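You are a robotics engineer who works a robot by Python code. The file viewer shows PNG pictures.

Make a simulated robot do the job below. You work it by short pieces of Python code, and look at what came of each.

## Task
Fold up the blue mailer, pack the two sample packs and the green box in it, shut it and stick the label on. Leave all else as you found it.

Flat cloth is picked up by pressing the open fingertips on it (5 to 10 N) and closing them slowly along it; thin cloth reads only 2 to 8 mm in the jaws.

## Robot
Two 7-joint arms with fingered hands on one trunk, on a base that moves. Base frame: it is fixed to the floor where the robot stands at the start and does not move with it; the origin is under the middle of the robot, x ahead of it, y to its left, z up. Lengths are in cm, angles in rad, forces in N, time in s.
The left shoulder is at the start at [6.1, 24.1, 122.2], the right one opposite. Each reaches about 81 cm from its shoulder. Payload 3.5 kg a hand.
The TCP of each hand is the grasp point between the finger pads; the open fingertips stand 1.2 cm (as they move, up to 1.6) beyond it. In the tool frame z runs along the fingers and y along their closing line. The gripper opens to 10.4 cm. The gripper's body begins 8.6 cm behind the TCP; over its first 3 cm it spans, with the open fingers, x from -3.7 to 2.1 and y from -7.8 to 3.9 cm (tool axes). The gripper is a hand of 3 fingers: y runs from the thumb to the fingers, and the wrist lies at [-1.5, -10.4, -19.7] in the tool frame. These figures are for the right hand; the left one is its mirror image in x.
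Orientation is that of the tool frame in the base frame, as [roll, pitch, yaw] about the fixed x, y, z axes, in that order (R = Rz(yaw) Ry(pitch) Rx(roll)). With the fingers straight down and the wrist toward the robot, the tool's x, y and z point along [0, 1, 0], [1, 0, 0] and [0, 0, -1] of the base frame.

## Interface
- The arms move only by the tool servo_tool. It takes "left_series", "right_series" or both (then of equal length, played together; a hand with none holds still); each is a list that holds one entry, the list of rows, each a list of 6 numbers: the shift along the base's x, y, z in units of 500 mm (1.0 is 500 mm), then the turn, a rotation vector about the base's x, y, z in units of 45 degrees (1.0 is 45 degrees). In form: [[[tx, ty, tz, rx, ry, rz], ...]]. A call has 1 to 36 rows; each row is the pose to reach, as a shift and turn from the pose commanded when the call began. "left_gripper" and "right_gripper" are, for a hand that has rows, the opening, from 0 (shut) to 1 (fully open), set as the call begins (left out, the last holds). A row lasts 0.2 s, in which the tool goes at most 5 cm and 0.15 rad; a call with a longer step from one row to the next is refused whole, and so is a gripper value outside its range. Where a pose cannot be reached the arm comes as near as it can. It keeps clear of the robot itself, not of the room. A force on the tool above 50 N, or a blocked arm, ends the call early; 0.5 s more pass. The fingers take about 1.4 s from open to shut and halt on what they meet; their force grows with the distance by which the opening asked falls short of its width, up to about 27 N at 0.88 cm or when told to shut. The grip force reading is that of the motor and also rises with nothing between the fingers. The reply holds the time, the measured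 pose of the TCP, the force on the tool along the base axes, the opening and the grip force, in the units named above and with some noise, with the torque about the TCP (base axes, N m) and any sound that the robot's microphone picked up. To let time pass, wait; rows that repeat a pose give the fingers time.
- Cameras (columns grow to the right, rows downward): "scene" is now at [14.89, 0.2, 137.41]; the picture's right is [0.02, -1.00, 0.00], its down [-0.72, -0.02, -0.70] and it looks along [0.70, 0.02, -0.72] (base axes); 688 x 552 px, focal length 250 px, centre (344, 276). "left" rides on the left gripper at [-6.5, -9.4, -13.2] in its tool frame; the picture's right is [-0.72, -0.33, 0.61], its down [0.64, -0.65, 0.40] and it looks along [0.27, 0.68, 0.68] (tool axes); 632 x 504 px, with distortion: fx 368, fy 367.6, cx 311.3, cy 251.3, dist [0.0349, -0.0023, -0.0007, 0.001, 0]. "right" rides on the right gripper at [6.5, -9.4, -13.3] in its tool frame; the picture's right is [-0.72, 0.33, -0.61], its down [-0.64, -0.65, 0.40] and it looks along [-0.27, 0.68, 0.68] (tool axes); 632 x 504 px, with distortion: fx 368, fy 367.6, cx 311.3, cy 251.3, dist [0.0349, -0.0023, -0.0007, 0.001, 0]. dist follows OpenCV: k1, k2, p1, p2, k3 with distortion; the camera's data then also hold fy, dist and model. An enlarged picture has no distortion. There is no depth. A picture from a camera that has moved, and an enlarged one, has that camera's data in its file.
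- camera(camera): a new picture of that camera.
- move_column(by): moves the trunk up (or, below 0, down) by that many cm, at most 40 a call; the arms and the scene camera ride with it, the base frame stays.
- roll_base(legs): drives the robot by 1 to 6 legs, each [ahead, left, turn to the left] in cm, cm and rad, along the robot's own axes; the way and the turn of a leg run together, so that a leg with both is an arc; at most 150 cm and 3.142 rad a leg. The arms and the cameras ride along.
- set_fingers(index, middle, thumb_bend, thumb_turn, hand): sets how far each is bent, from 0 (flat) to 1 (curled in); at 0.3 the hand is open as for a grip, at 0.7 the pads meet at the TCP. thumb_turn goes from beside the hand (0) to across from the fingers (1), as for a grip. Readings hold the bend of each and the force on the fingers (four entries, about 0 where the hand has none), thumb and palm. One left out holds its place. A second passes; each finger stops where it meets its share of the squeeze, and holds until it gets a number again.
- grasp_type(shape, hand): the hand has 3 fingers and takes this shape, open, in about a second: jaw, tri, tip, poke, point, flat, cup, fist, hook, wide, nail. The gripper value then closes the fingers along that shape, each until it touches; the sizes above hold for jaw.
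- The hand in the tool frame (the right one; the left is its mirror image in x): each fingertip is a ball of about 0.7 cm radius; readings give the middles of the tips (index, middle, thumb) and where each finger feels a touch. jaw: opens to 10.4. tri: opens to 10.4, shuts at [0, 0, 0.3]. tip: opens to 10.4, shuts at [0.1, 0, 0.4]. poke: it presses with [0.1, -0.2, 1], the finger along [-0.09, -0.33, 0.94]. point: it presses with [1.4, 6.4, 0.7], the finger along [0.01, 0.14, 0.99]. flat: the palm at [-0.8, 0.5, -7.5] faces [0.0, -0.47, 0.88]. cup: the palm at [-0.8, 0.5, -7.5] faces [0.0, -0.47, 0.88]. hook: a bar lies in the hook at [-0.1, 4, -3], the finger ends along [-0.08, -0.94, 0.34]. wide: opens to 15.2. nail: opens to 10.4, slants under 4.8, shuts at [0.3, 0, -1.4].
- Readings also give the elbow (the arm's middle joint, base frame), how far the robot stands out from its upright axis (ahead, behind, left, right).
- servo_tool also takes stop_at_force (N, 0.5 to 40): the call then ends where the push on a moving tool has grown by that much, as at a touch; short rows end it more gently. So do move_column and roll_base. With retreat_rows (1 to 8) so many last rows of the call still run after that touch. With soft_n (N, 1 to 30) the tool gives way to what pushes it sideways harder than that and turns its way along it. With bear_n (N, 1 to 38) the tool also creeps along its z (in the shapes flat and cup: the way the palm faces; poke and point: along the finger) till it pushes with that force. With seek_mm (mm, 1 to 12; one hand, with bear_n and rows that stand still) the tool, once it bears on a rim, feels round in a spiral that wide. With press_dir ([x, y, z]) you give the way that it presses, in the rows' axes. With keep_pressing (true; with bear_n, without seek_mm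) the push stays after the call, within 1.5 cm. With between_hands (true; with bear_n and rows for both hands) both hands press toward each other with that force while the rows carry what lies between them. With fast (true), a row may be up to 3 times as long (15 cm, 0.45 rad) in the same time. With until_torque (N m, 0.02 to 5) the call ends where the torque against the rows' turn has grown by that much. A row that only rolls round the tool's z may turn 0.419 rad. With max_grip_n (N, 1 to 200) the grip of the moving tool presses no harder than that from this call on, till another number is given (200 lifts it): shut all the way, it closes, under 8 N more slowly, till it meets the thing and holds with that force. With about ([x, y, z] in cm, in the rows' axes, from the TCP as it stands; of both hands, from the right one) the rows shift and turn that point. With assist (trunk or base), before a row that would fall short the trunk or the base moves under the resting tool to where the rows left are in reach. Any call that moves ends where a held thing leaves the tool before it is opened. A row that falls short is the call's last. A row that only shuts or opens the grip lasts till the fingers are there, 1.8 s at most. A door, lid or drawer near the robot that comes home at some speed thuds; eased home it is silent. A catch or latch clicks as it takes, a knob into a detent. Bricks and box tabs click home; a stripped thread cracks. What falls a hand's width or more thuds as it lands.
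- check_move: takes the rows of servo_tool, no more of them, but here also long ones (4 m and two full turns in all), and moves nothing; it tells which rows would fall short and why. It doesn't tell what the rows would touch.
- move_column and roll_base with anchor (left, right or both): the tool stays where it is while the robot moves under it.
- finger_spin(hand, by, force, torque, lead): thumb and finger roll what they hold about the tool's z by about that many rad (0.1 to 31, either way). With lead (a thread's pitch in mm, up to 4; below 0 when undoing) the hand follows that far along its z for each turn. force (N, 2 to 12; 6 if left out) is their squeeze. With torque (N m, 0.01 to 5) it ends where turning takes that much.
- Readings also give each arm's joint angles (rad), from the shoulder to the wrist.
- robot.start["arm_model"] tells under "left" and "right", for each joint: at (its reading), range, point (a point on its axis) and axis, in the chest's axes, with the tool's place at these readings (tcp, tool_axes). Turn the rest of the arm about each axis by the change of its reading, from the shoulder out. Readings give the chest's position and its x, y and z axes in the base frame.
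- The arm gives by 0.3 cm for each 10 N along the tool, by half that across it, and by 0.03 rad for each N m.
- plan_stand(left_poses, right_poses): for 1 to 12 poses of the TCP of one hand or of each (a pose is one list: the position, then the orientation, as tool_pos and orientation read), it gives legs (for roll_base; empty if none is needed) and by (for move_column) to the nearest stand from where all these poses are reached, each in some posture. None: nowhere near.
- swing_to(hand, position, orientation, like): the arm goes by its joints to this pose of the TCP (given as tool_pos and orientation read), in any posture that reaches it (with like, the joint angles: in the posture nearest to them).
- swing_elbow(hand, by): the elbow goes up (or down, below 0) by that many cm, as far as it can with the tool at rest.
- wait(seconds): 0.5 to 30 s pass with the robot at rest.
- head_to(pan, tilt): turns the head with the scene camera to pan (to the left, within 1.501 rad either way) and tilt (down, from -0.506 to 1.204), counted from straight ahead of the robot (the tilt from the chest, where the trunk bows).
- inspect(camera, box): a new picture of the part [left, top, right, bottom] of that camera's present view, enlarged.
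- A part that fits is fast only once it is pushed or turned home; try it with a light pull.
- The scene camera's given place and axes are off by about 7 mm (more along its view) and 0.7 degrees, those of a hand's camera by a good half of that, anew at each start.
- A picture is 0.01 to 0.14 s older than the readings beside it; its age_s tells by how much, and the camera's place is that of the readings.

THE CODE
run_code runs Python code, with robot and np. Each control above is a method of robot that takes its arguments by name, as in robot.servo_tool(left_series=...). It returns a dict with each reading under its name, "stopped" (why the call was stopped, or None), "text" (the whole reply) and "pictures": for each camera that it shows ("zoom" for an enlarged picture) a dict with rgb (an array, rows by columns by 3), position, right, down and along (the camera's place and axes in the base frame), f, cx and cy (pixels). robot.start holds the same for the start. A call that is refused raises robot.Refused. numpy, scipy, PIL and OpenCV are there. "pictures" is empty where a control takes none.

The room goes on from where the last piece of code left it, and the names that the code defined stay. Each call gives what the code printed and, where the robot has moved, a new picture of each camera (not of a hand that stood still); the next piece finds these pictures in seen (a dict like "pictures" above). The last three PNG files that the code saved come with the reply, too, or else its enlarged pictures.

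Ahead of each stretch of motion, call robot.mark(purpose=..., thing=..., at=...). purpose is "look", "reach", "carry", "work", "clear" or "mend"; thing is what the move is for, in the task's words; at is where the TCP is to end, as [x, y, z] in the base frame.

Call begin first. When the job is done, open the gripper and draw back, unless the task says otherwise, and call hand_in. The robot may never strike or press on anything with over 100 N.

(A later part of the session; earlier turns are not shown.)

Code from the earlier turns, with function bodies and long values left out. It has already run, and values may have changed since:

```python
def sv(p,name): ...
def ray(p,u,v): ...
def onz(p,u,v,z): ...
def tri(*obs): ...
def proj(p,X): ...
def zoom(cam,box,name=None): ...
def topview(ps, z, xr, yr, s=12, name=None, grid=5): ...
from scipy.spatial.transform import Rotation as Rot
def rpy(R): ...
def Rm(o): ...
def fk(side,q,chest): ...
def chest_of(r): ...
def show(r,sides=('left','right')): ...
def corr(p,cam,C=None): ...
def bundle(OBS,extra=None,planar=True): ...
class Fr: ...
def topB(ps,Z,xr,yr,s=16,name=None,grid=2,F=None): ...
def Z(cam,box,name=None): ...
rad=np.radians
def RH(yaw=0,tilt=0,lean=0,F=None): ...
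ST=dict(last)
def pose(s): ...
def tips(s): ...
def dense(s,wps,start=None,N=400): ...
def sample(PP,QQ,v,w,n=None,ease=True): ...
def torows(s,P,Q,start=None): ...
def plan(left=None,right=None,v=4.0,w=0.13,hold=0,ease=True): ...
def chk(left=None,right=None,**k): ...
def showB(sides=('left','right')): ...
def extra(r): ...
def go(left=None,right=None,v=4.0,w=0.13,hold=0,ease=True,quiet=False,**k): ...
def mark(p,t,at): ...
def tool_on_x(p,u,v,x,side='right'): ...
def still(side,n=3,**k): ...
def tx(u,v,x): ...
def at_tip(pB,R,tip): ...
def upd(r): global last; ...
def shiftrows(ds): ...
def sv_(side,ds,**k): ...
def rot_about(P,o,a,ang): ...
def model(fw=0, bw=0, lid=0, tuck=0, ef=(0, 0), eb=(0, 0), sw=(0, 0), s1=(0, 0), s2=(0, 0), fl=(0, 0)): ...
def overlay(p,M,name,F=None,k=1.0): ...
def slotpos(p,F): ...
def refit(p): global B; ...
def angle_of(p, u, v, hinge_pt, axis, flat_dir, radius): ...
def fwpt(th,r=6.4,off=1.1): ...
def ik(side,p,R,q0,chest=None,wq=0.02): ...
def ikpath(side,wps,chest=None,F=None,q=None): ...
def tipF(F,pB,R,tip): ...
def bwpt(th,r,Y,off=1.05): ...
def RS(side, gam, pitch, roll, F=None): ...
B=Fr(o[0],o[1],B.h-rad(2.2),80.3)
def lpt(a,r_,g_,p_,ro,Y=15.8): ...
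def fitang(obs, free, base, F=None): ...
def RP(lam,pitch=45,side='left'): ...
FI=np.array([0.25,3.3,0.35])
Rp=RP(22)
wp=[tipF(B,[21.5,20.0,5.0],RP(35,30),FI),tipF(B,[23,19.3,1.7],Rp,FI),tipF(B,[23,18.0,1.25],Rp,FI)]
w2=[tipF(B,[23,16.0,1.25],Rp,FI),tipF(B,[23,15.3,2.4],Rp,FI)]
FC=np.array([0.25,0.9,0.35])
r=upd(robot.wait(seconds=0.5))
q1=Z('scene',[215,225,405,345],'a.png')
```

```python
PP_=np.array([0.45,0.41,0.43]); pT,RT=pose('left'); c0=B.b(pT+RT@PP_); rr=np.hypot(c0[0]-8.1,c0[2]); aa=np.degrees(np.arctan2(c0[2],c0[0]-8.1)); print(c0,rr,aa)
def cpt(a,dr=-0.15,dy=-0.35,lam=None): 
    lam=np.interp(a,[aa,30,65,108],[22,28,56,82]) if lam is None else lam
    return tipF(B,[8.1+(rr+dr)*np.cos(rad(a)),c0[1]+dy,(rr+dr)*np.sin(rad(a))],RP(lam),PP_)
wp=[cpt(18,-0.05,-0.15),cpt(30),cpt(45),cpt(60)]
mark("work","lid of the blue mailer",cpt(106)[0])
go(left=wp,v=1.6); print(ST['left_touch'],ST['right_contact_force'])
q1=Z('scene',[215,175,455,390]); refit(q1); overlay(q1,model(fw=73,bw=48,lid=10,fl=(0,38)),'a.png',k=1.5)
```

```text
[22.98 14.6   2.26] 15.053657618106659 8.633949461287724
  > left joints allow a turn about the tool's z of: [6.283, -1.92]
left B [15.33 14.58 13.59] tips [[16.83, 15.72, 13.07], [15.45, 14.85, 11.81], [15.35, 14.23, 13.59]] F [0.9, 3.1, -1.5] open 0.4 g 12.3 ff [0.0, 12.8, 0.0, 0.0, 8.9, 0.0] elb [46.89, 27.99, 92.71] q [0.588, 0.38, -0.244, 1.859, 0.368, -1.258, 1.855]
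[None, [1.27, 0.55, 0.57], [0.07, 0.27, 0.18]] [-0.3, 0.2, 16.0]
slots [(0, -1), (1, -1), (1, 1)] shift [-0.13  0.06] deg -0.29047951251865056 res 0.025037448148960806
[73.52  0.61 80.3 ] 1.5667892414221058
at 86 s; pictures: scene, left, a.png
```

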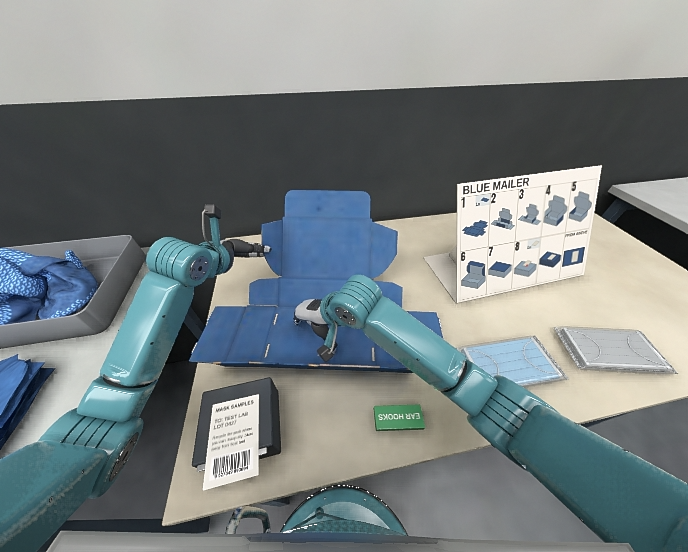

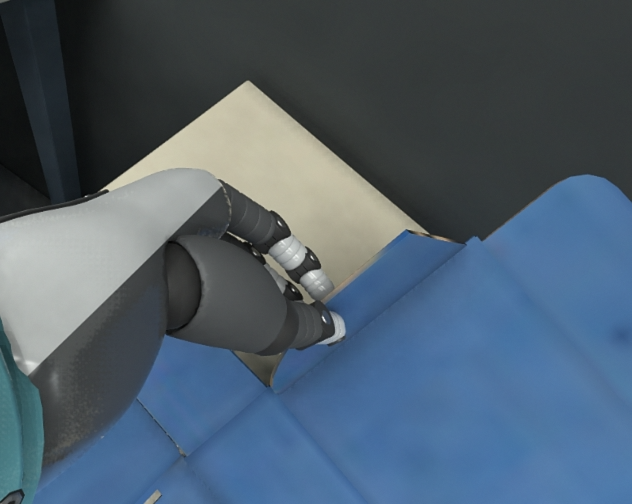

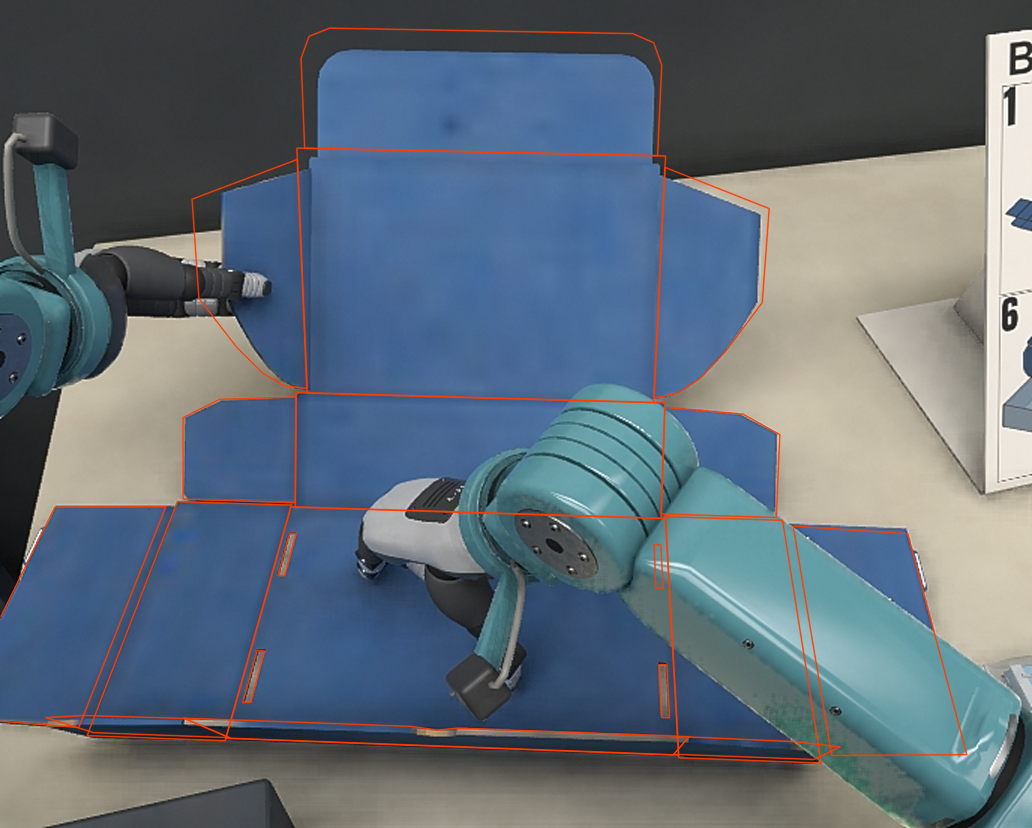

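```python
wp=[cpt(75),cpt(90),cpt(102),cpt(112)]
go(left=wp,v=2.0); print(ST['left_touch'],ST['right_contact_force'])
q1=Z('scene',[195,135,475,390]); overlay(q1,model(fw=73,bw=98,lid=4,fl=(0,50)),'a.png',k=1.5)
go(left=[cpt(95),cpt(78),cpt(60)],v=2.5); print(ST['left_touch'],ST['left_contact_force'])
q1=Z('scene',[195,135,475,390]); refit(q1); overlay(q1,model(fw=73,bw=48,lid=0,fl=(0,45)),'b.png',k=1.5)
```

```text
STOPPED stopped in row 1 (left hand): the held thing left the tool; the commanded pose is now the measured one
  > left joints allow a turn about the tool's z of: [6.283, -1.92]
  > stopped in row 1 (left hand): the held thing left the tool; the commanded pose is now the measured one
left B [15.39 14.29 13.53] tips [[16.37, 14.45, 13.44], [14.94, 14.18, 12.53], [15.43, 14.02, 13.45]] F [-0.9, 0.2, 0.6] open 0.02 g 11.8 ff [0.1, 0.0, 0.0, 0.0, 0.0, 0.1] elb [47.41, 28.27, 92.68] q [0.586, 0.377, -0.244, 1.855, 0.368, -1.257, 1.854]
None [-2.4, 1.1, 15.0]
  > left joints allow a turn about the tool's z of: [6.283, -1.92]
left B [15.41 14.43 13.82] tips [[16.39, 14.58, 13.74], [14.96, 14.33, 12.81], [15.44, 14.16, 13.74]] F [0.3, 0.4, -0.1] open 0.02 g 12.1 ff [0.0, 0.1, 0.0, 0.1, 0.0, 0.1] elb [46.83, 28.39, 92.54] q [0.585, 0.377, -0.239, 1.855, 0.377, -1.248, 1.843]
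None [0.3, 0.4, -0.1]
slots [(0, -1), (1, -1), (1, 1)] shift [ 0.12 -0.08] deg -0.507013595171573 res 0.025739938003095375
[73.64  0.54 80.3 ] 1.0597756462505328
at 92 s; pictures: scene, left, a.png, b.png
```

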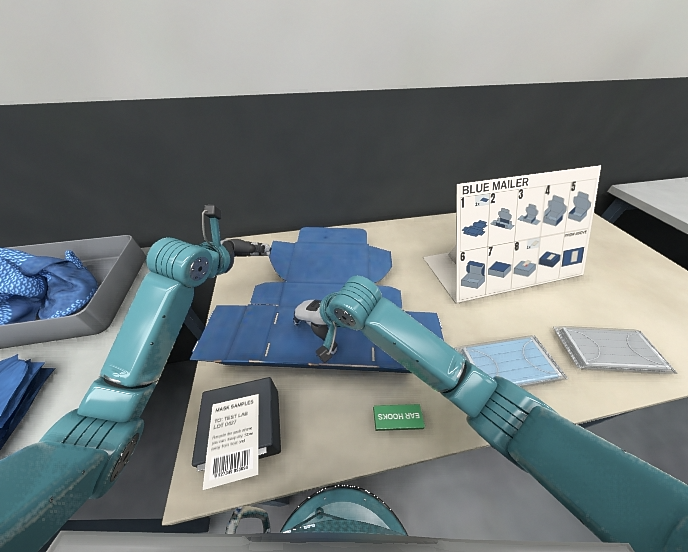

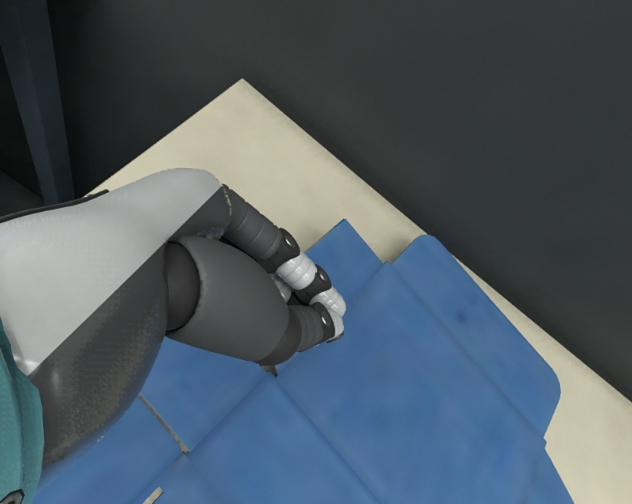

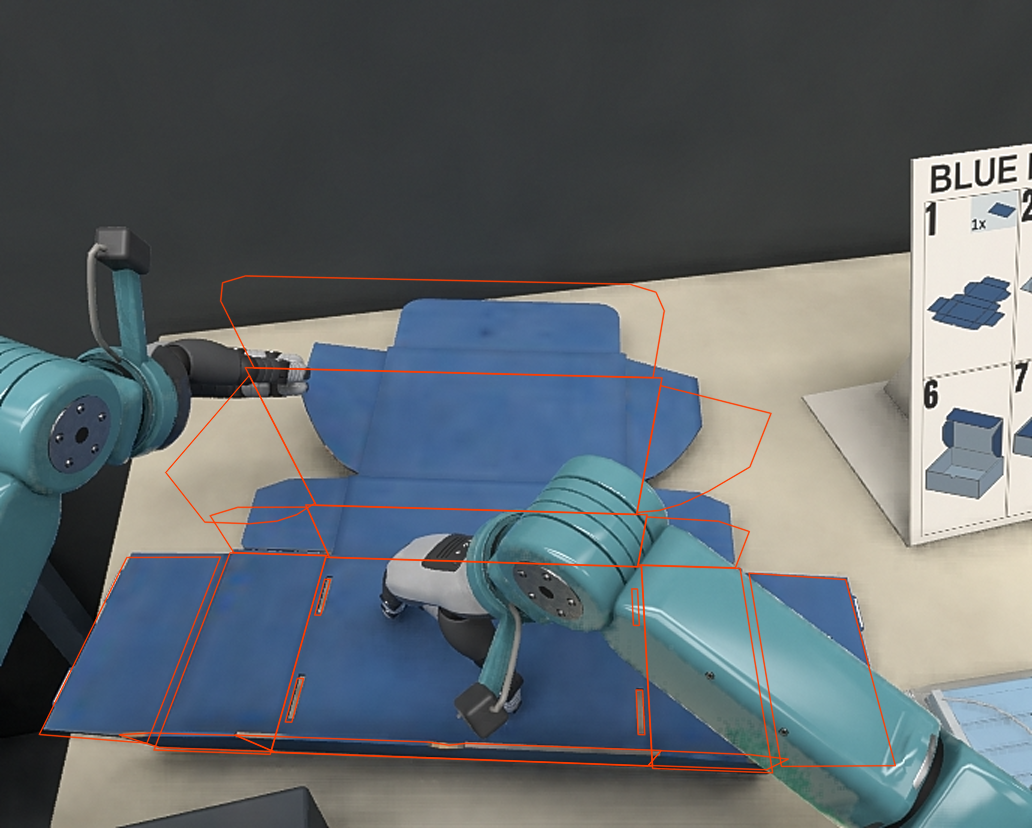

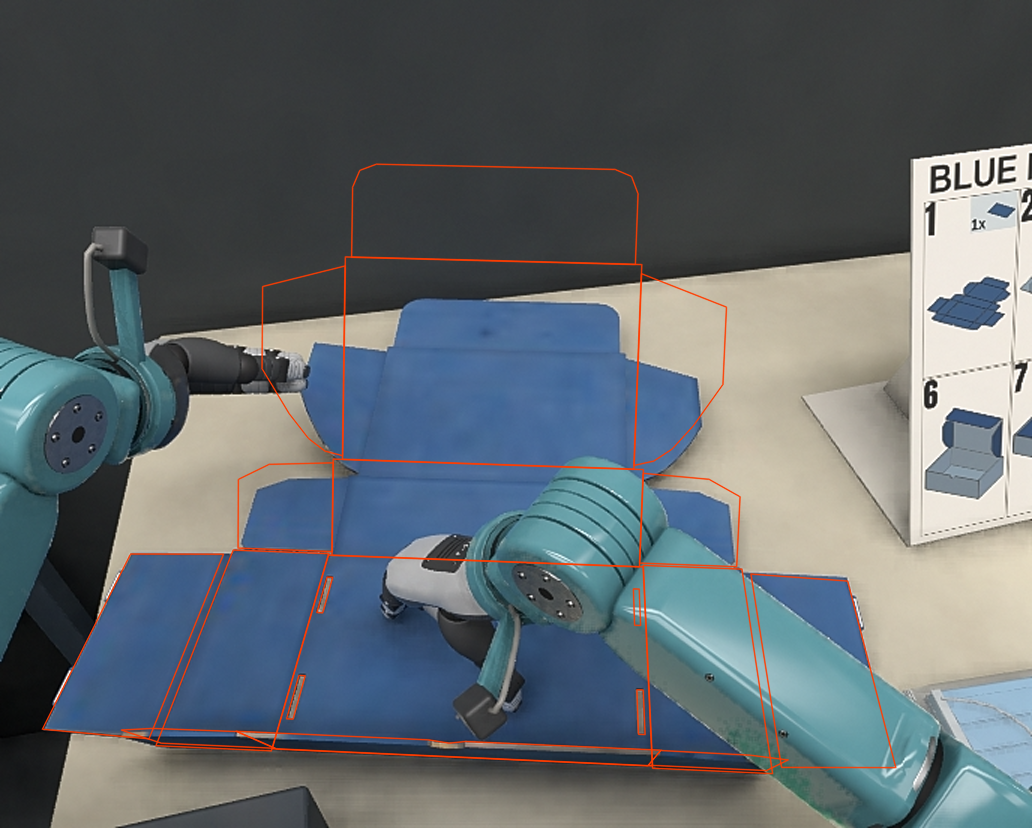

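```python
class Halt(Exception): pass
_go=go
def go(*a,ok=False,**k):
    r=_go(*a,**k)
    if r.get('stopped') and not ok: raise Halt(r['stopped'])
    return r
q1=Z('scene',[245,215,405,325],'a.png'); q3=Z('left',[230,180,580,460],'b.png')
overlay(q1,model(fw=73,bw=14,lid=-2,fl=(0,28)),'c.png')
```

```text
at 95 s; pictures: a.png, b.png, c.png
```

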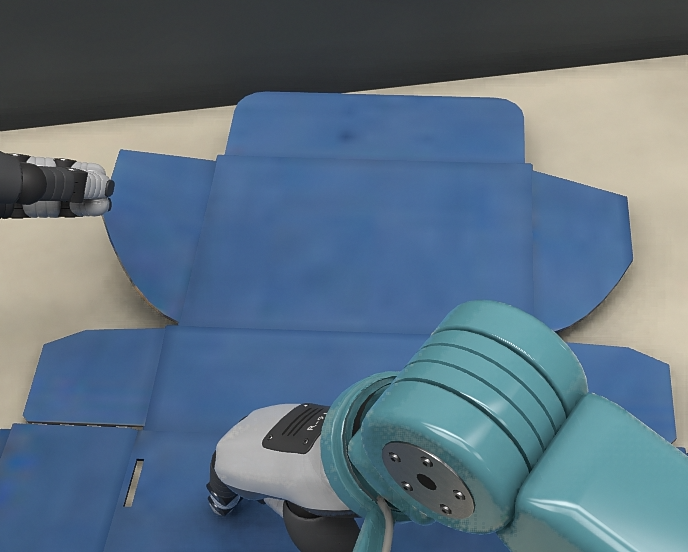

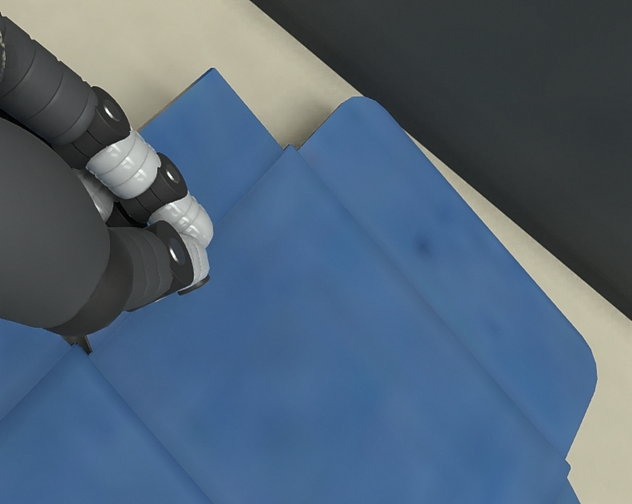

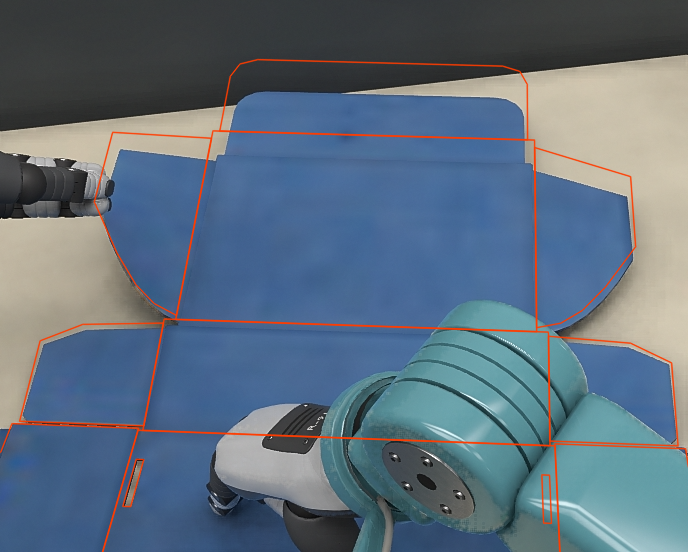

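```python
K=fitang([(q1,'fl1',5,120,150),(q1,'lid',2,217,155),(q1,'lid',1,532,164),(q1,'fl0',5,627,196),(q1,'fl0',4,632,260),(q3,'fl1',5,214,68),(q3,'lid',2,290,145),(q3,'lid',1,570,467),(q1,'eb1',3,88,330),(q1,'back',2,164,327)],['bw','lid','fl0','fl1'],dict(fw=73))
for n,(a,b) in dict(flapfar=((120,150),(214,68)),lidcorner=((217,155),(290,145)),lidR=((532,164),(570,467)),vertex=((164,327),(74,346))).items():
    X,e=tri((q1,*a),(q3,*b)); print(n,B.b(X),e)
```

```text
{'bw': np.float64(8.3), 'lid': np.float64(-2.0), 'fl0': np.float64(-0.8), 'fl1': np.float64(29.6)} res [ 1.  -3.   0.8 -2.7 -0.3 -2.6 -1.3 -0.2 -0.4 -0.2 -2.4  9.5 -0.9  7.2  1.   9.3 -2.6 -0.4  2.2 -2.3]
flapfar [29.27 17.85  5.06] [0.23, 0.23]
lidcorner [32.43 11.85  2.33] [0.2, 0.2]
lidR [ 32.36 -11.77   2.4 ] [0.19, 0.19]
vertex [16.41 12.65  0.46] [0.19, 0.19]
at 95 s; pictures: none, as the robot has not moved
```

```python
FO=np.array([0.28,5.85,0.35])
def RQ(lam,gam,pitch,side='left'):
    g=1 if side=='left' else -1
    return Rot.from_euler('z',g*rad(gam)).as_matrix()@RP(lam,pitch,side)
Rq=RQ(20,20,10)
wp=[tipF(B,[21.5,20.5,9.0],RQ(42,8,30),FO),tipF(B,[22.6,20.3,3.0],RQ(24,18,14),FO),tipF(B,[23.6,17.8,1.15],Rq,FO)]
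w2=[tipF(B,[25.8,11.4,1.0],Rq,FO)]
ikpath('left',wp+w2); chk(left=wp+w2)
mark("mend","lid of the blue mailer",w2[-1][0])
go(left=wp,v=2.5,left_gripper=1.0); print(ST['left_touch'],ST['left_fingertips'])
go(left=w2,v=1.0,stop_at_force=5,ok=True); print(ST['left_touch'])
q3=Z('left',[150,80,520,400],'b.png');q1=Z('scene',[215,215,405,335],'a.png')
```

```text
tcp [18.6 17.4 13.1] err 0.0 0 q [ 0.75  0.37 -0.14  1.52  0.69 -1.29  1.68] elb [-22.  29.  15.] wr [ 3. 27. 26.] d 46
tcp [20.9 18.6  8.4] err 0.0 0 q [ 0.92  0.31 -0.05  1.02  0.89 -1.32  1.57] elb [-19.  27.  18.] wr [ 9. 32. 21.] d 53
tcp [22.2 16.6  6.7] err 0.0 0 q [ 0.98  0.26 -0.04  0.83  0.92 -1.27  1.53] elb [-17.  26.  19.] wr [10. 31. 19.] d 55
tcp [24.4 10.2  6.6] err 0.0 0 q [ 1.05  0.14 -0.1   0.72  0.86 -1.17  1.57] elb [-15.  22.  20.] wr [13. 25. 19.] d 56
9 rows: every row is in reach
left fingertips at the last pose, as now bent (base frame): [[98.7, 11.1, 86.2], [97.0, 10.4, 86.2], [97.9, 10.8, 86.8]]
  > left joints allow a turn about the tool's z of: [1.571, -0.175]
left B [22.28 16.44  6.6 ] tips [[24.41, 17.83, 1.61], [22.96, 17.39, 0.84], [20.82, 14.7, 12.07]] F [-0.8, -0.5, 1.4] open 9.67 g 0.1 ff [0.0, 1.6, 0.0, 0.1, 0.0, 0.0] elb [56.37, 26.19, 99.91] q [0.991, 0.272, -0.089, 0.808, 0.963, -1.244, 1.529]
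[None, [1.41, 7.07, -1.13], None] [[-0.61, 5.55, 0.4], [1.08, 5.77, 0.36], [-0.03, -5.93, 0.11]]
  > left joints allow a turn about the tool's z of: [1.047, -0.175]
left B [24.29 10.47  6.63] tips [[26.37, 12.2, 1.27], [24.96, 11.51, 0.65], [22.86, 8.67, 12.1]] F [-0.9, 1.5, 4.6] open 9.79 g 0.1 ff [0.2, 5.0, 0.0, 0.1, 0.0, 0.0] elb [58.15, 22.79, 100.88] q [1.054, 0.161, -0.138, 0.73, 0.887, -1.162, 1.593]
[None, [1.25, 7.27, -1.1], None]
at 103 s; pictures: scene, left, b.png, a.png
```

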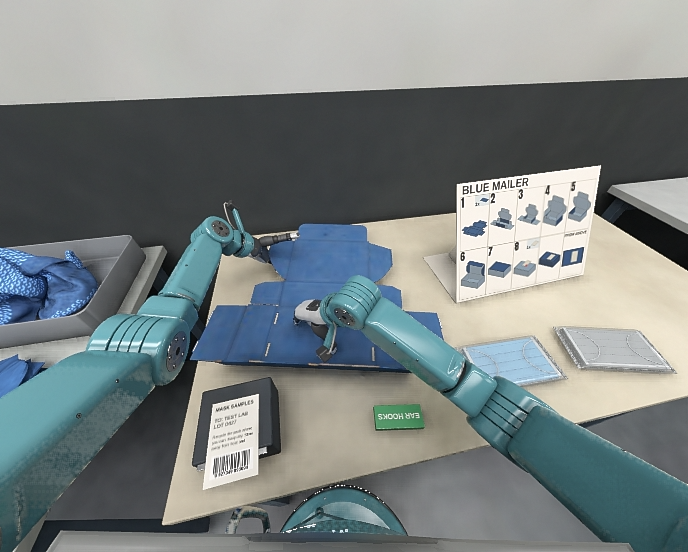

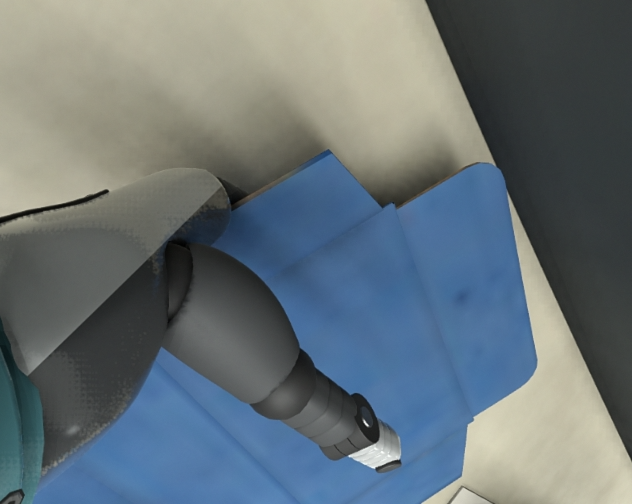

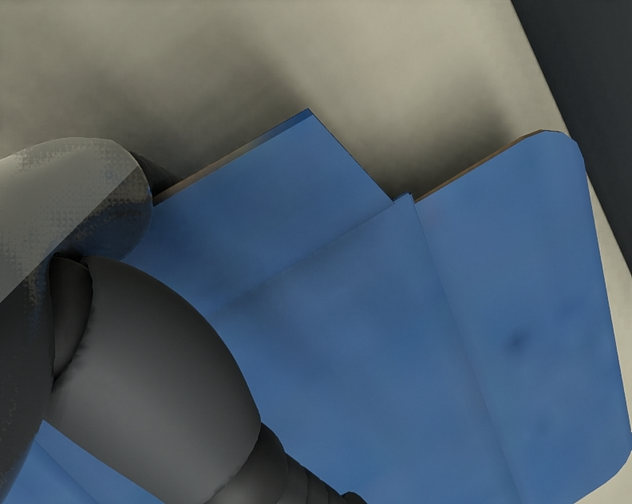

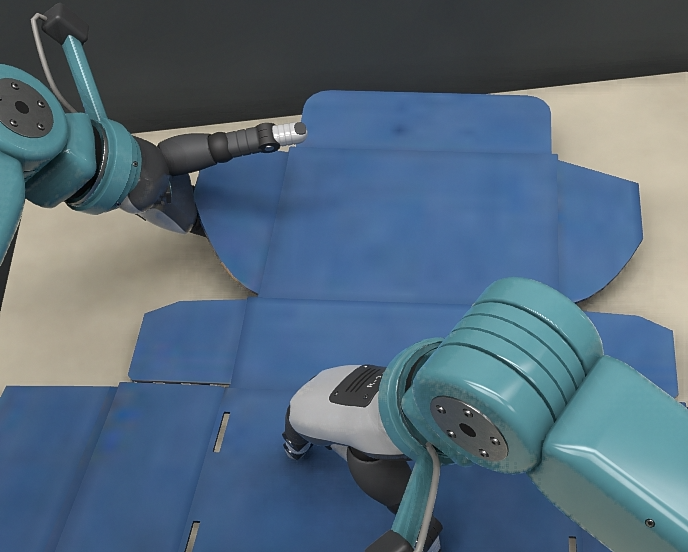

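```python
def fpt(a,r_=17.6,Y=11.0,gam=None,lam=None,pitch=10):
    lam=np.interp(a,[10,25,65,100,140],[20,26,60,82,92]) if lam is None else lam
    gam=np.interp(a,[10,50],[20,0]) if gam is None else gam
    return tipF(B,bwpt(a,r_,Y),RQ(lam,gam,pitch),FO)
wp=[fpt(12,Y=11.4),fpt(25),fpt(45),fpt(65),fpt(85),fpt(103)]
ikpath('left',wp)
mark("work","lid of the blue mailer",wp[-1][0])
go(left=wp,v=2.4); print(ST['left_touch'],ST['right_contact_force'])
q1=Z('scene',[195,135,475,390]); refit(q1); overlay(q1,model(fw=73,bw=98,lid=6,fl=(0,35)),'a.png',k=1.5)
```

```text
tcp [24.  10.2  8.2] err 0.0 0 q [ 1.04  0.17 -0.14  0.8   0.89 -1.2   1.61] elb [-16.  23.  20.] wr [12. 25. 20.] d 56
tcp [22.4  9.8 11.8] err 0.0 0 q [ 1.01  0.21 -0.14  0.97  0.94 -1.3   1.56] elb [-16.  24.  20.] wr [11. 25. 24.] d 54
tcp [17.6 10.2 16.2] err 0.0 0 q [ 0.83  0.28 -0.09  1.34  1.06 -1.32  1.37] elb [-20.  26.  16.] wr [ 6. 27. 25.] d 49
tcp [11.6 10.3 18.7] err 0.0 0 q [ 0.58  0.3   0.02  1.7   1.14 -1.22  1.22] elb [-26.  27.  12.] wr [-1. 28. 24.] d 43
tcp [ 5.2 10.3 19.5] err 0.0 0 q [ 0.32  0.28  0.13  1.98  1.21 -1.12  1.05] elb [-33.  26.   9.] wr [-8. 28. 22.] d 37
tcp [-0.6 10.3 18.4] err 0.0 0 q [ 0.08  0.21  0.22  2.12  1.35 -1.03  0.77] elb [-40.  24.   7.] wr [-14.  28.  19.] d 33
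  > left joints allow a turn about the tool's z of: [3.316, -2.967]
left B [-0.65 10.2  18.3 ] tips [[5.31, 10.9, 18.06], [5.04, 10.8, 16.6], [-6.42, 9.1, 19.09]] F [1.3, 1.9, -1.0] open 9.56 g 0.0 ff [0.4, 1.5, 0.1, 0.1, 0.1, 1.3] elb [33.18, 25.78, 87.97] q [0.07, 0.274, 0.18, 2.124, 1.37, -0.967, 0.789]
[[-0.34, 4.68, -1.04], [1.3, 5.36, 0.27], None] [-0.7, 0.1, 16.8]
slots [(0, -1), (1, -1)] shift [ 0.12 -0.07] deg -0.4704187375710407 res 0.020220010974350444
[73.76  0.47 80.3 ] 0.5893569086794922
at 108 s; pictures: scene, left, a.png
```

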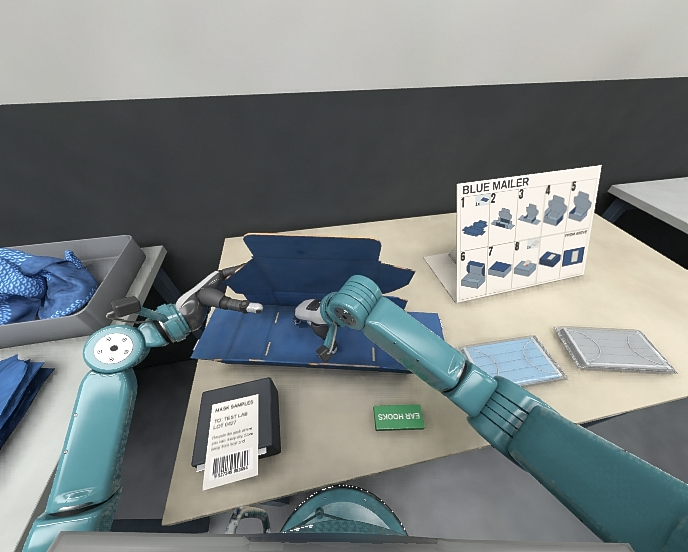

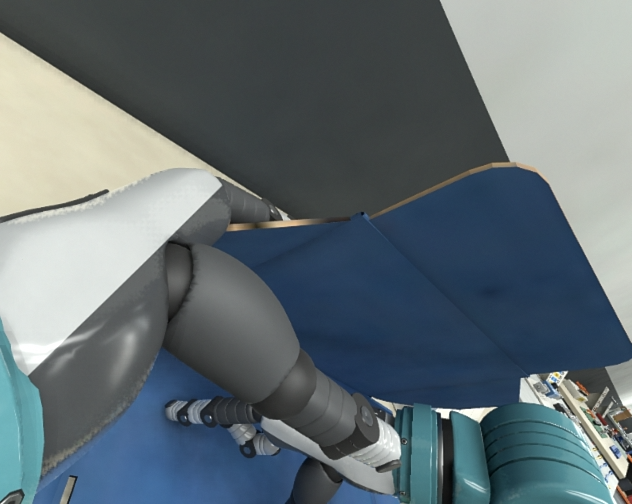

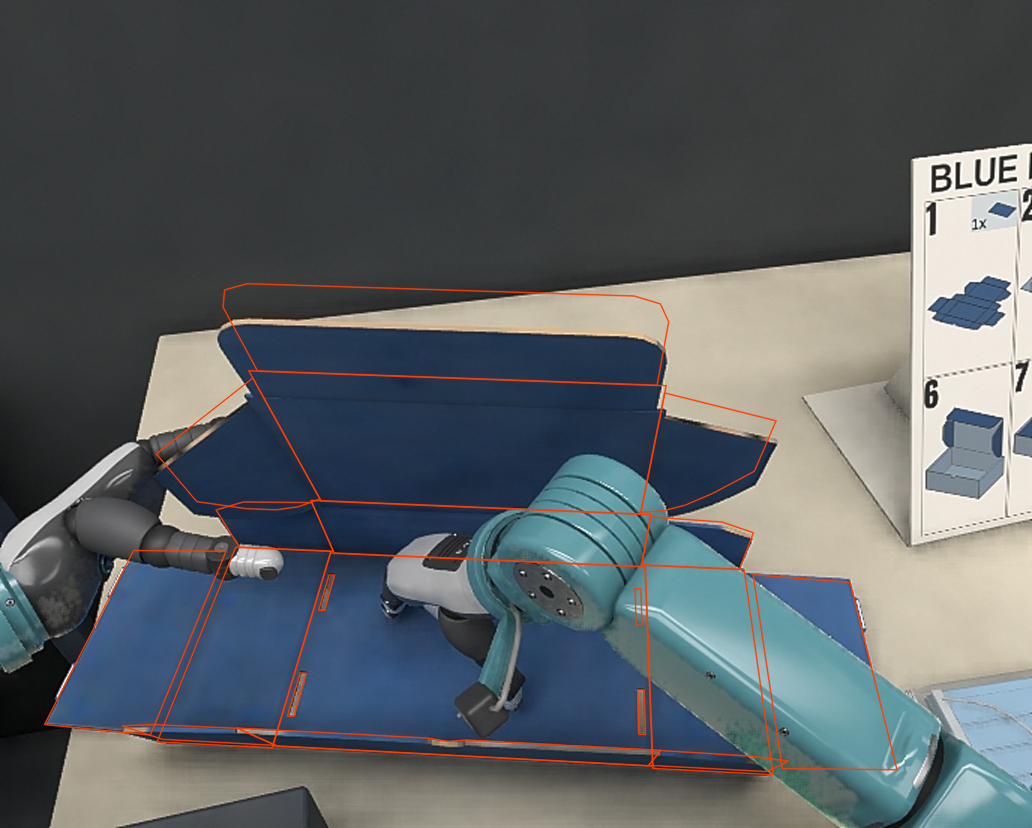

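```python
wp=[fpt(85),fpt(65),fpt(44)]
mark("work","lid of the blue mailer",wp[-1][0])
go(left=wp,v=3.2); print(ST['left_touch'],ST['left_contact_force'])
Rw=RH(0,0,25)
w=[(B.w([-0.2,1.5,4]),RH(52,0)),(B.w([-0.5,-8,7]),RH(30,0,10)),(B.w([-0.5,-21,5]),RH(5,0,23)),(B.w([-0.5,-23.8,1.4]),Rw)]
ikpath('right',w); chk(right=w)
mark("reach","blue mailer",w[-1][0])
go(right=w,v=4.0,w=0.14)
mark("work","blue mailer",w[-1][0])
still('right',4,bear_n=16,press_dir=[0,0,-1],keep_pressing=True); print(ST['right_touch'],ST['left_touch'])
q1=Z('scene',[195,135,475,390]); refit(q1); overlay(q1,model(fw=73,bw=44,lid=0,fl=(0,35)),'a.png',k=1.5); showB(['left'])
```

```text
> left joints allow a turn about the tool's z of: [1.571, -0.873]
left B [17.94 10.06 15.76] tips [[22.28, 11.01, 11.73], [20.98, 10.81, 10.65], [14.11, 8.75, 20.09]] F [-0.5, 1.4, 0.7] open 9.57 g 0.0 ff [0.0, 0.0, 0.0, 0.0, 0.1, 1.0] elb [53.53, 26.61, 96.83] q [0.857, 0.29, -0.124, 1.295, 1.079, -1.297, 1.37]
None [-0.5, 1.4, 0.7]
tcp [-0.2  1.5  4. ] err 0.0 0 q [ 0.8   0.07 -0.9   1.71  0.49 -1.38  0.17] elb [-19. -30.  14.] wr [-5. -8. 24.] d 43
tcp [-0.5 -8.   7. ] err 0.0 0 q [ 0.64  0.24 -0.65  2.02  0.48 -1.54  0.44] elb [-22. -36.  12.] wr [ -7. -17.  26.] d 36
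tcp [ -0.5 -21.    5. ] err 0.0 0 q [ 0.27  0.41 -0.22  2.19  0.54 -1.4   0.58] elb [-32. -42.   9.] wr [-10. -31.  23.] d 32
tcp [ -0.5 -23.8   1.4] err 0.0 0 q [ 0.14  0.42 -0.14  2.13  0.54 -1.25  0.56] elb [-36. -43.   9.] wr [-11. -34.  19.] d 33
11 rows: every row is in reach
right fingertips at the last pose, as now bent (base frame): [[79.4, -23.4, 80.7], [73.2, -26.3, 84.7], [67.6, -23.6, 80.7]]
  > right joints allow a turn about the tool's z of: [1.047, -3.665]
right B [ -0.57 -23.85   0.81] tips [[5.26, -23.71, 0.66], [-0.94, -26.71, 4.65], [-6.62, -23.58, 0.6]] F [0.4, -0.2, 5.0] open 9.94 g 0.1 ff [0.4, 0.0, 0.0, 0.0, 4.1, 0.0] elb [39.49, -46.93, 91.56] q [0.166, 0.599, -0.278, 2.117, 0.564, -1.112, 0.726]
  > right joints allow a turn about the tool's z of: [1.222, -3.665]
right B [ -0.54 -23.98   0.62] tips [[5.39, -23.79, 0.5], [-0.89, -26.84, 4.46], [-6.71, -23.85, 0.59]] F [1.9, -0.9, 17.4] open 10.4 g 0.0 ff [3.3, 0.1, 0.0, 0.1, 13.6, 0.0] elb [39.33, -47.2, 91.66] q [0.171, 0.595, -0.281, 2.11, 0.564, -1.115, 0.728]
[[-0.14, 5.95, 0.75], None, [-0.37, -6.71, 0.66]] None
slots [(0, -1), (0, 1), (1, -1), (1, 1)] shift [-0.06 -0.15] deg -0.18845057719693012 res 0.07354515836826714
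[73.7   0.32 80.3 ] 0.40090633148256205
left B [17.97 10.24 15.71] tips [[22.33, 11.22, 11.7], [21.03, 11.01, 10.61], [14.13, 8.89, 20.03]] F [0.1, 0.2, 0.1] open 9.57 g 0.1 ff [0.1, 0.1, 0.0, 0.0, 0.0, 0.3] elb [53.34, 26.39, 96.69] q [0.853, 0.288, -0.124, 1.297, 1.077, -1.293, 1.37]
at 114 s; pictures: scene, right, left, a.png
```

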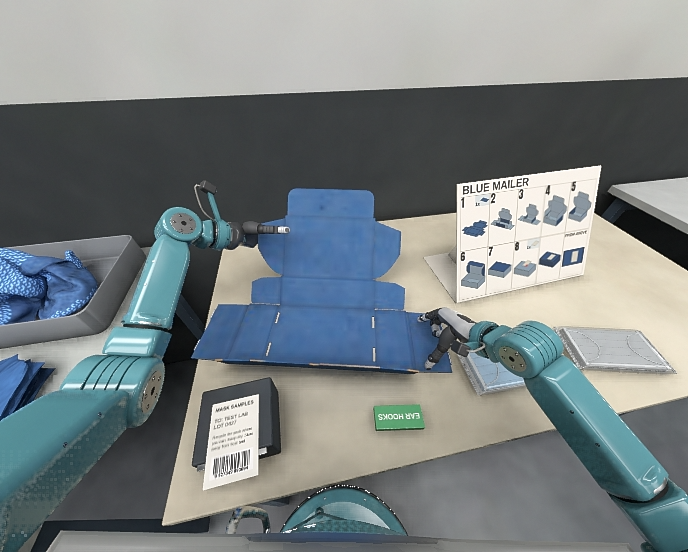

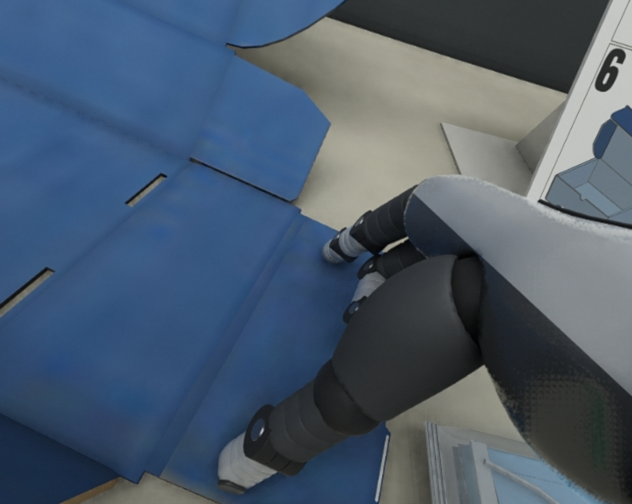

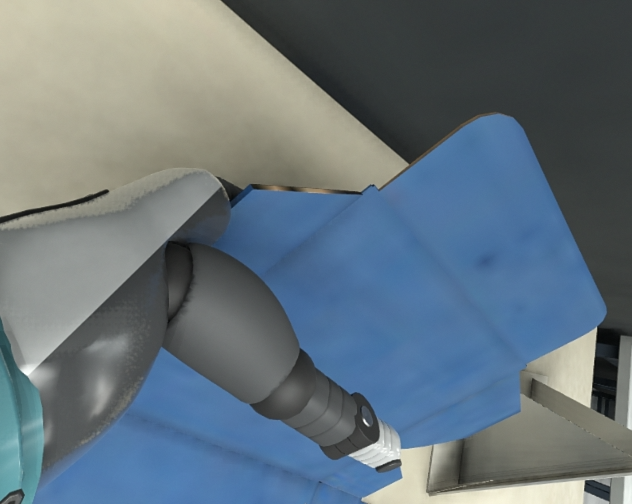

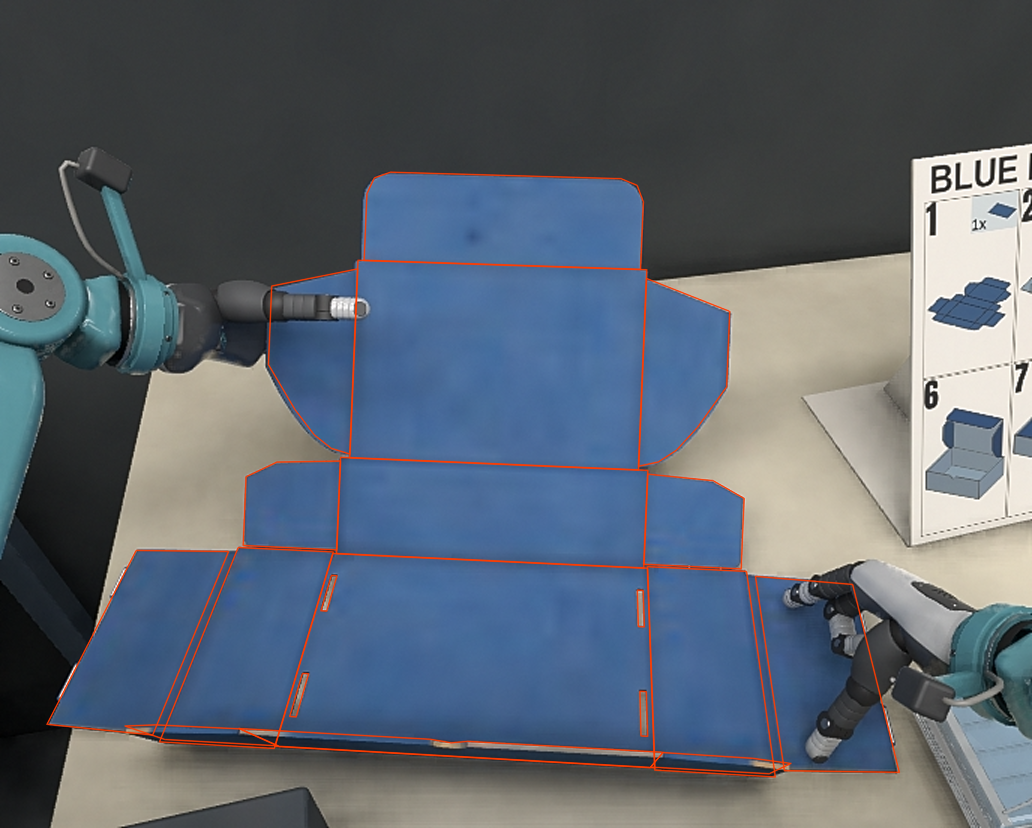

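```python
wp=[fpt(65),fpt(85),fpt(103,18.0),fpt(122,18.3,lam=85),fpt(139,18.4,lam=86)]
ikpath('left',wp)
mark("work","lid of the blue mailer",wp[-1][0])
go(left=wp,v=3.0,hold=3); print(ST['left_touch'],ST['left_mean force'],ST['right_contact_force'])
q1=Z('scene',[165,195,475,450]); q3=Z('right',[0,0,632,504]); overlay(q1,model(fw=73,bw=134,lid=9,fl=(0,35)),'a.png',k=1.5); overlay(q3,model(fw=73,bw=134,lid=9,fl=(0,35)),'b.png')
```

```text
tcp [11.6 10.3 18.7] err 0.0 0 q [ 0.58  0.32 -0.01  1.69  1.16 -1.2   1.22] elb [-26.  27.  12.] wr [-1. 28. 24.] d 43
tcp [ 5.2 10.3 19.5] err 0.0 0 q [ 0.32  0.3   0.1   1.97  1.22 -1.09  1.05] elb [-33.  27.   9.] wr [-8. 28. 22.] d 37
tcp [-0.7 10.3 18.8] err 0.0 0 q [ 0.09  0.24  0.2   2.12  1.36 -1.01  0.78] elb [-40.  25.   8.] wr [-14.  28.  19.] d 33
tcp [-6.5 10.3 16.9] err 0.0 0 q [-0.14  0.19  0.28  2.23  1.47 -1.    0.61] elb [-46.  23.   8.] wr [-20.  28.  17.] d 31
tcp [-10.9  10.3  13.5] err 0.0 0 q [-0.31  0.11  0.33  2.23  1.6  -1.02  0.37] elb [-51.  21.   9.] wr [-25.  28.  13.] d 31
  > left joints allow a turn about the tool's z of: [3.316, -3.316]
left B [-10.98  10.29  13.83] tips [[-5.02, 11.02, 13.93], [-5.28, 10.85, 12.3], [-16.78, 9.17, 14.29]] F [0.3, 0.5, 0.6] open 9.57 g 0.0 ff [0.1, 0.8, 0.0, 0.1, 0.0, 0.1] elb [21.6, 23.84, 90.06] q [-0.344, 0.223, 0.269, 2.251, 1.641, -0.895, 0.387]
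[None, [1.64, 5.49, 0.41], None] [0.74, 0.48, 0.53] [-0.1, 0.6, 17.5]
at 118 s; pictures: scene, left, a.png, b.png
```

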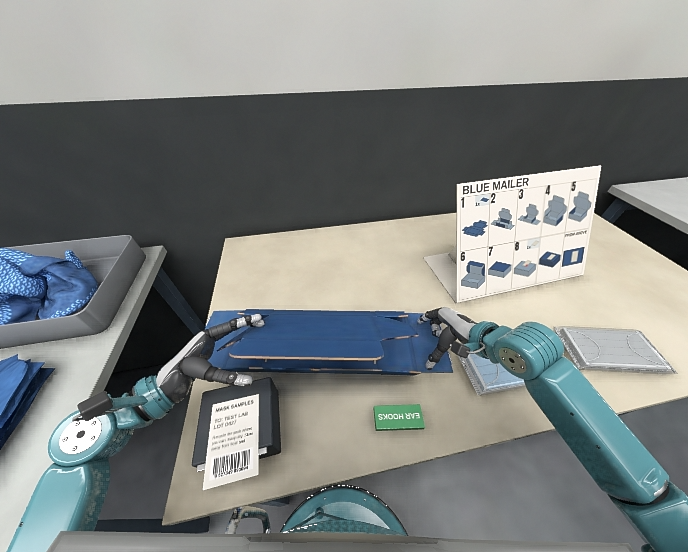

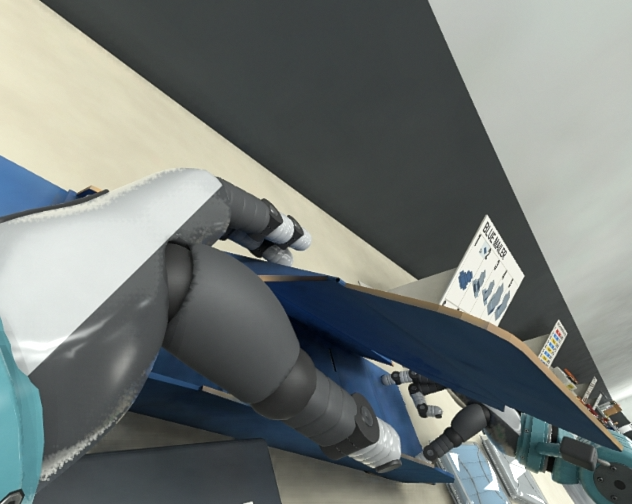

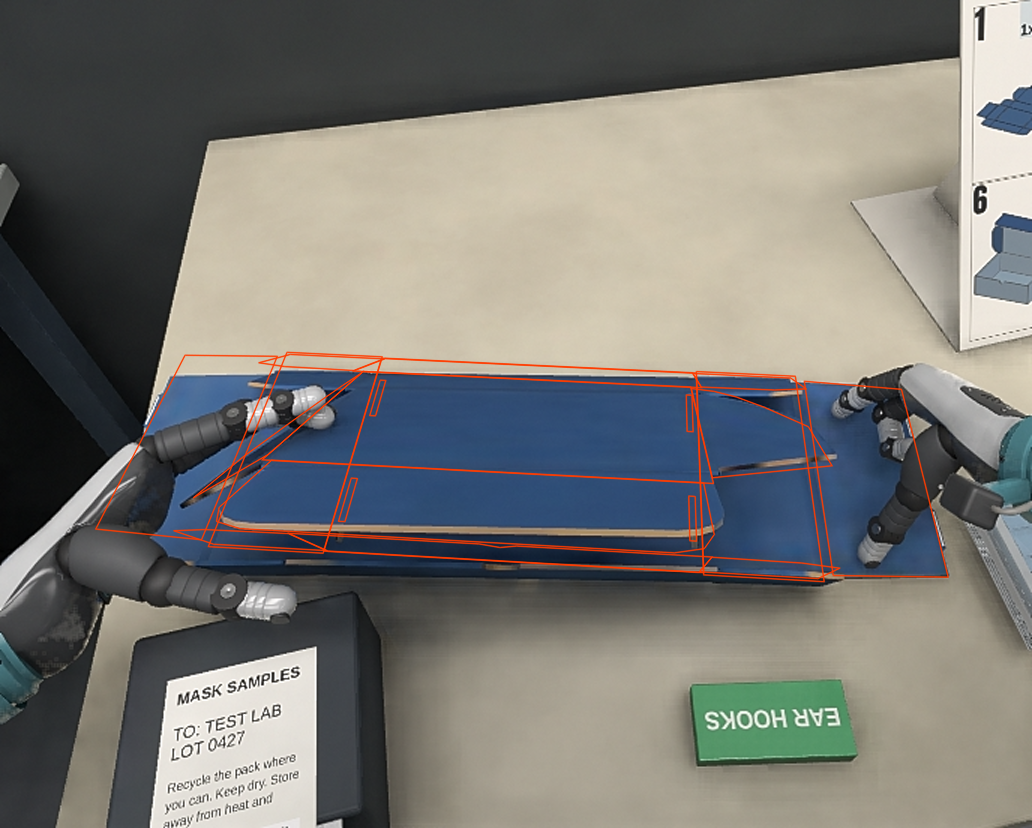

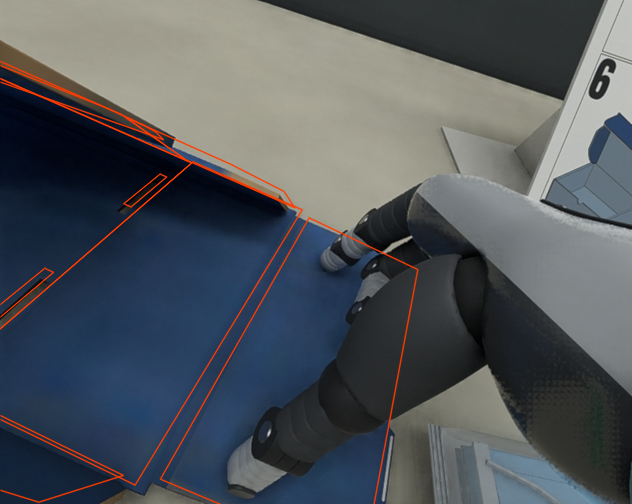

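```python
f0=B.b(tips('left'))[:2].mean(0)
go(left=[tipF(B,f0+[-0.6,0,-2.0],RQ(80,0,10),FO)],v=1.0,hold=4); print(ST['left_touch'],ST['left_mean force'])
q1=Z('scene',[165,195,475,450]); 
o=B.w([-0.85,0.15,0]); B=Fr(o[0],o[1],B.h+rad(2.0),80.3)
overlay(q1,model(fw=73,bw=135,lid=9,fl=(0,35)),'a.png',k=1.5)
wp=[fpt(122,18.3,lam=83),fpt(103,18.0),fpt(85),fpt(68),fpt(54,Y=12.5)]
go(left=wp,v=3.2); print(ST['left_touch'])
q1=Z('scene',[195,135,475,390]); refit(q1); overlay(q1,model(fw=73,bw=62,lid=0,fl=(0,35)),'b.png',k=1.5)
```

```text
> left joints allow a turn about the tool's z of: [3.316, -3.142]
left B [-11.4   10.1   12.47] tips [[-5.46, 10.85, 12.0], [-5.81, 10.75, 10.34], [-17.13, 8.94, 13.49]] F [-0.5, 0.1, 1.9] open 9.63 g 0.1 ff [0.0, 2.0, 0.1, 0.0, 0.0, 0.0] elb [20.8, 24.61, 90.45] q [-0.365, 0.25, 0.257, 2.258, 1.578, -0.892, 0.49]
[None, [1.64, 5.66, 0.38], None] [0.03, 0.54, 2.82]
  > left joints allow a turn about the tool's z of: [1.92, -1.396]
left B [14.98 12.04 17.39] tips [[19.9, 12.77, 14.04], [18.78, 12.66, 12.77], [10.5, 10.9, 21.11]] F [-0.3, 0.3, 0.7] open 9.56 g 0.1 ff [0.0, 0.0, 0.1, 0.0, 0.1, 0.0] elb [49.15, 29.35, 94.56] q [0.686, 0.403, -0.077, 1.55, 1.189, -1.239, 1.333]
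None
slots [(0, -1), (0, 1), (1, -1), (1, 1)] shift [-0.21 -0.07] deg 0.19610234185697187 res 0.030124268295952383
[72.64  0.39 80.3 ] 2.597008673339534
at 125 s; pictures: scene, right, left, a.png, b.png
```

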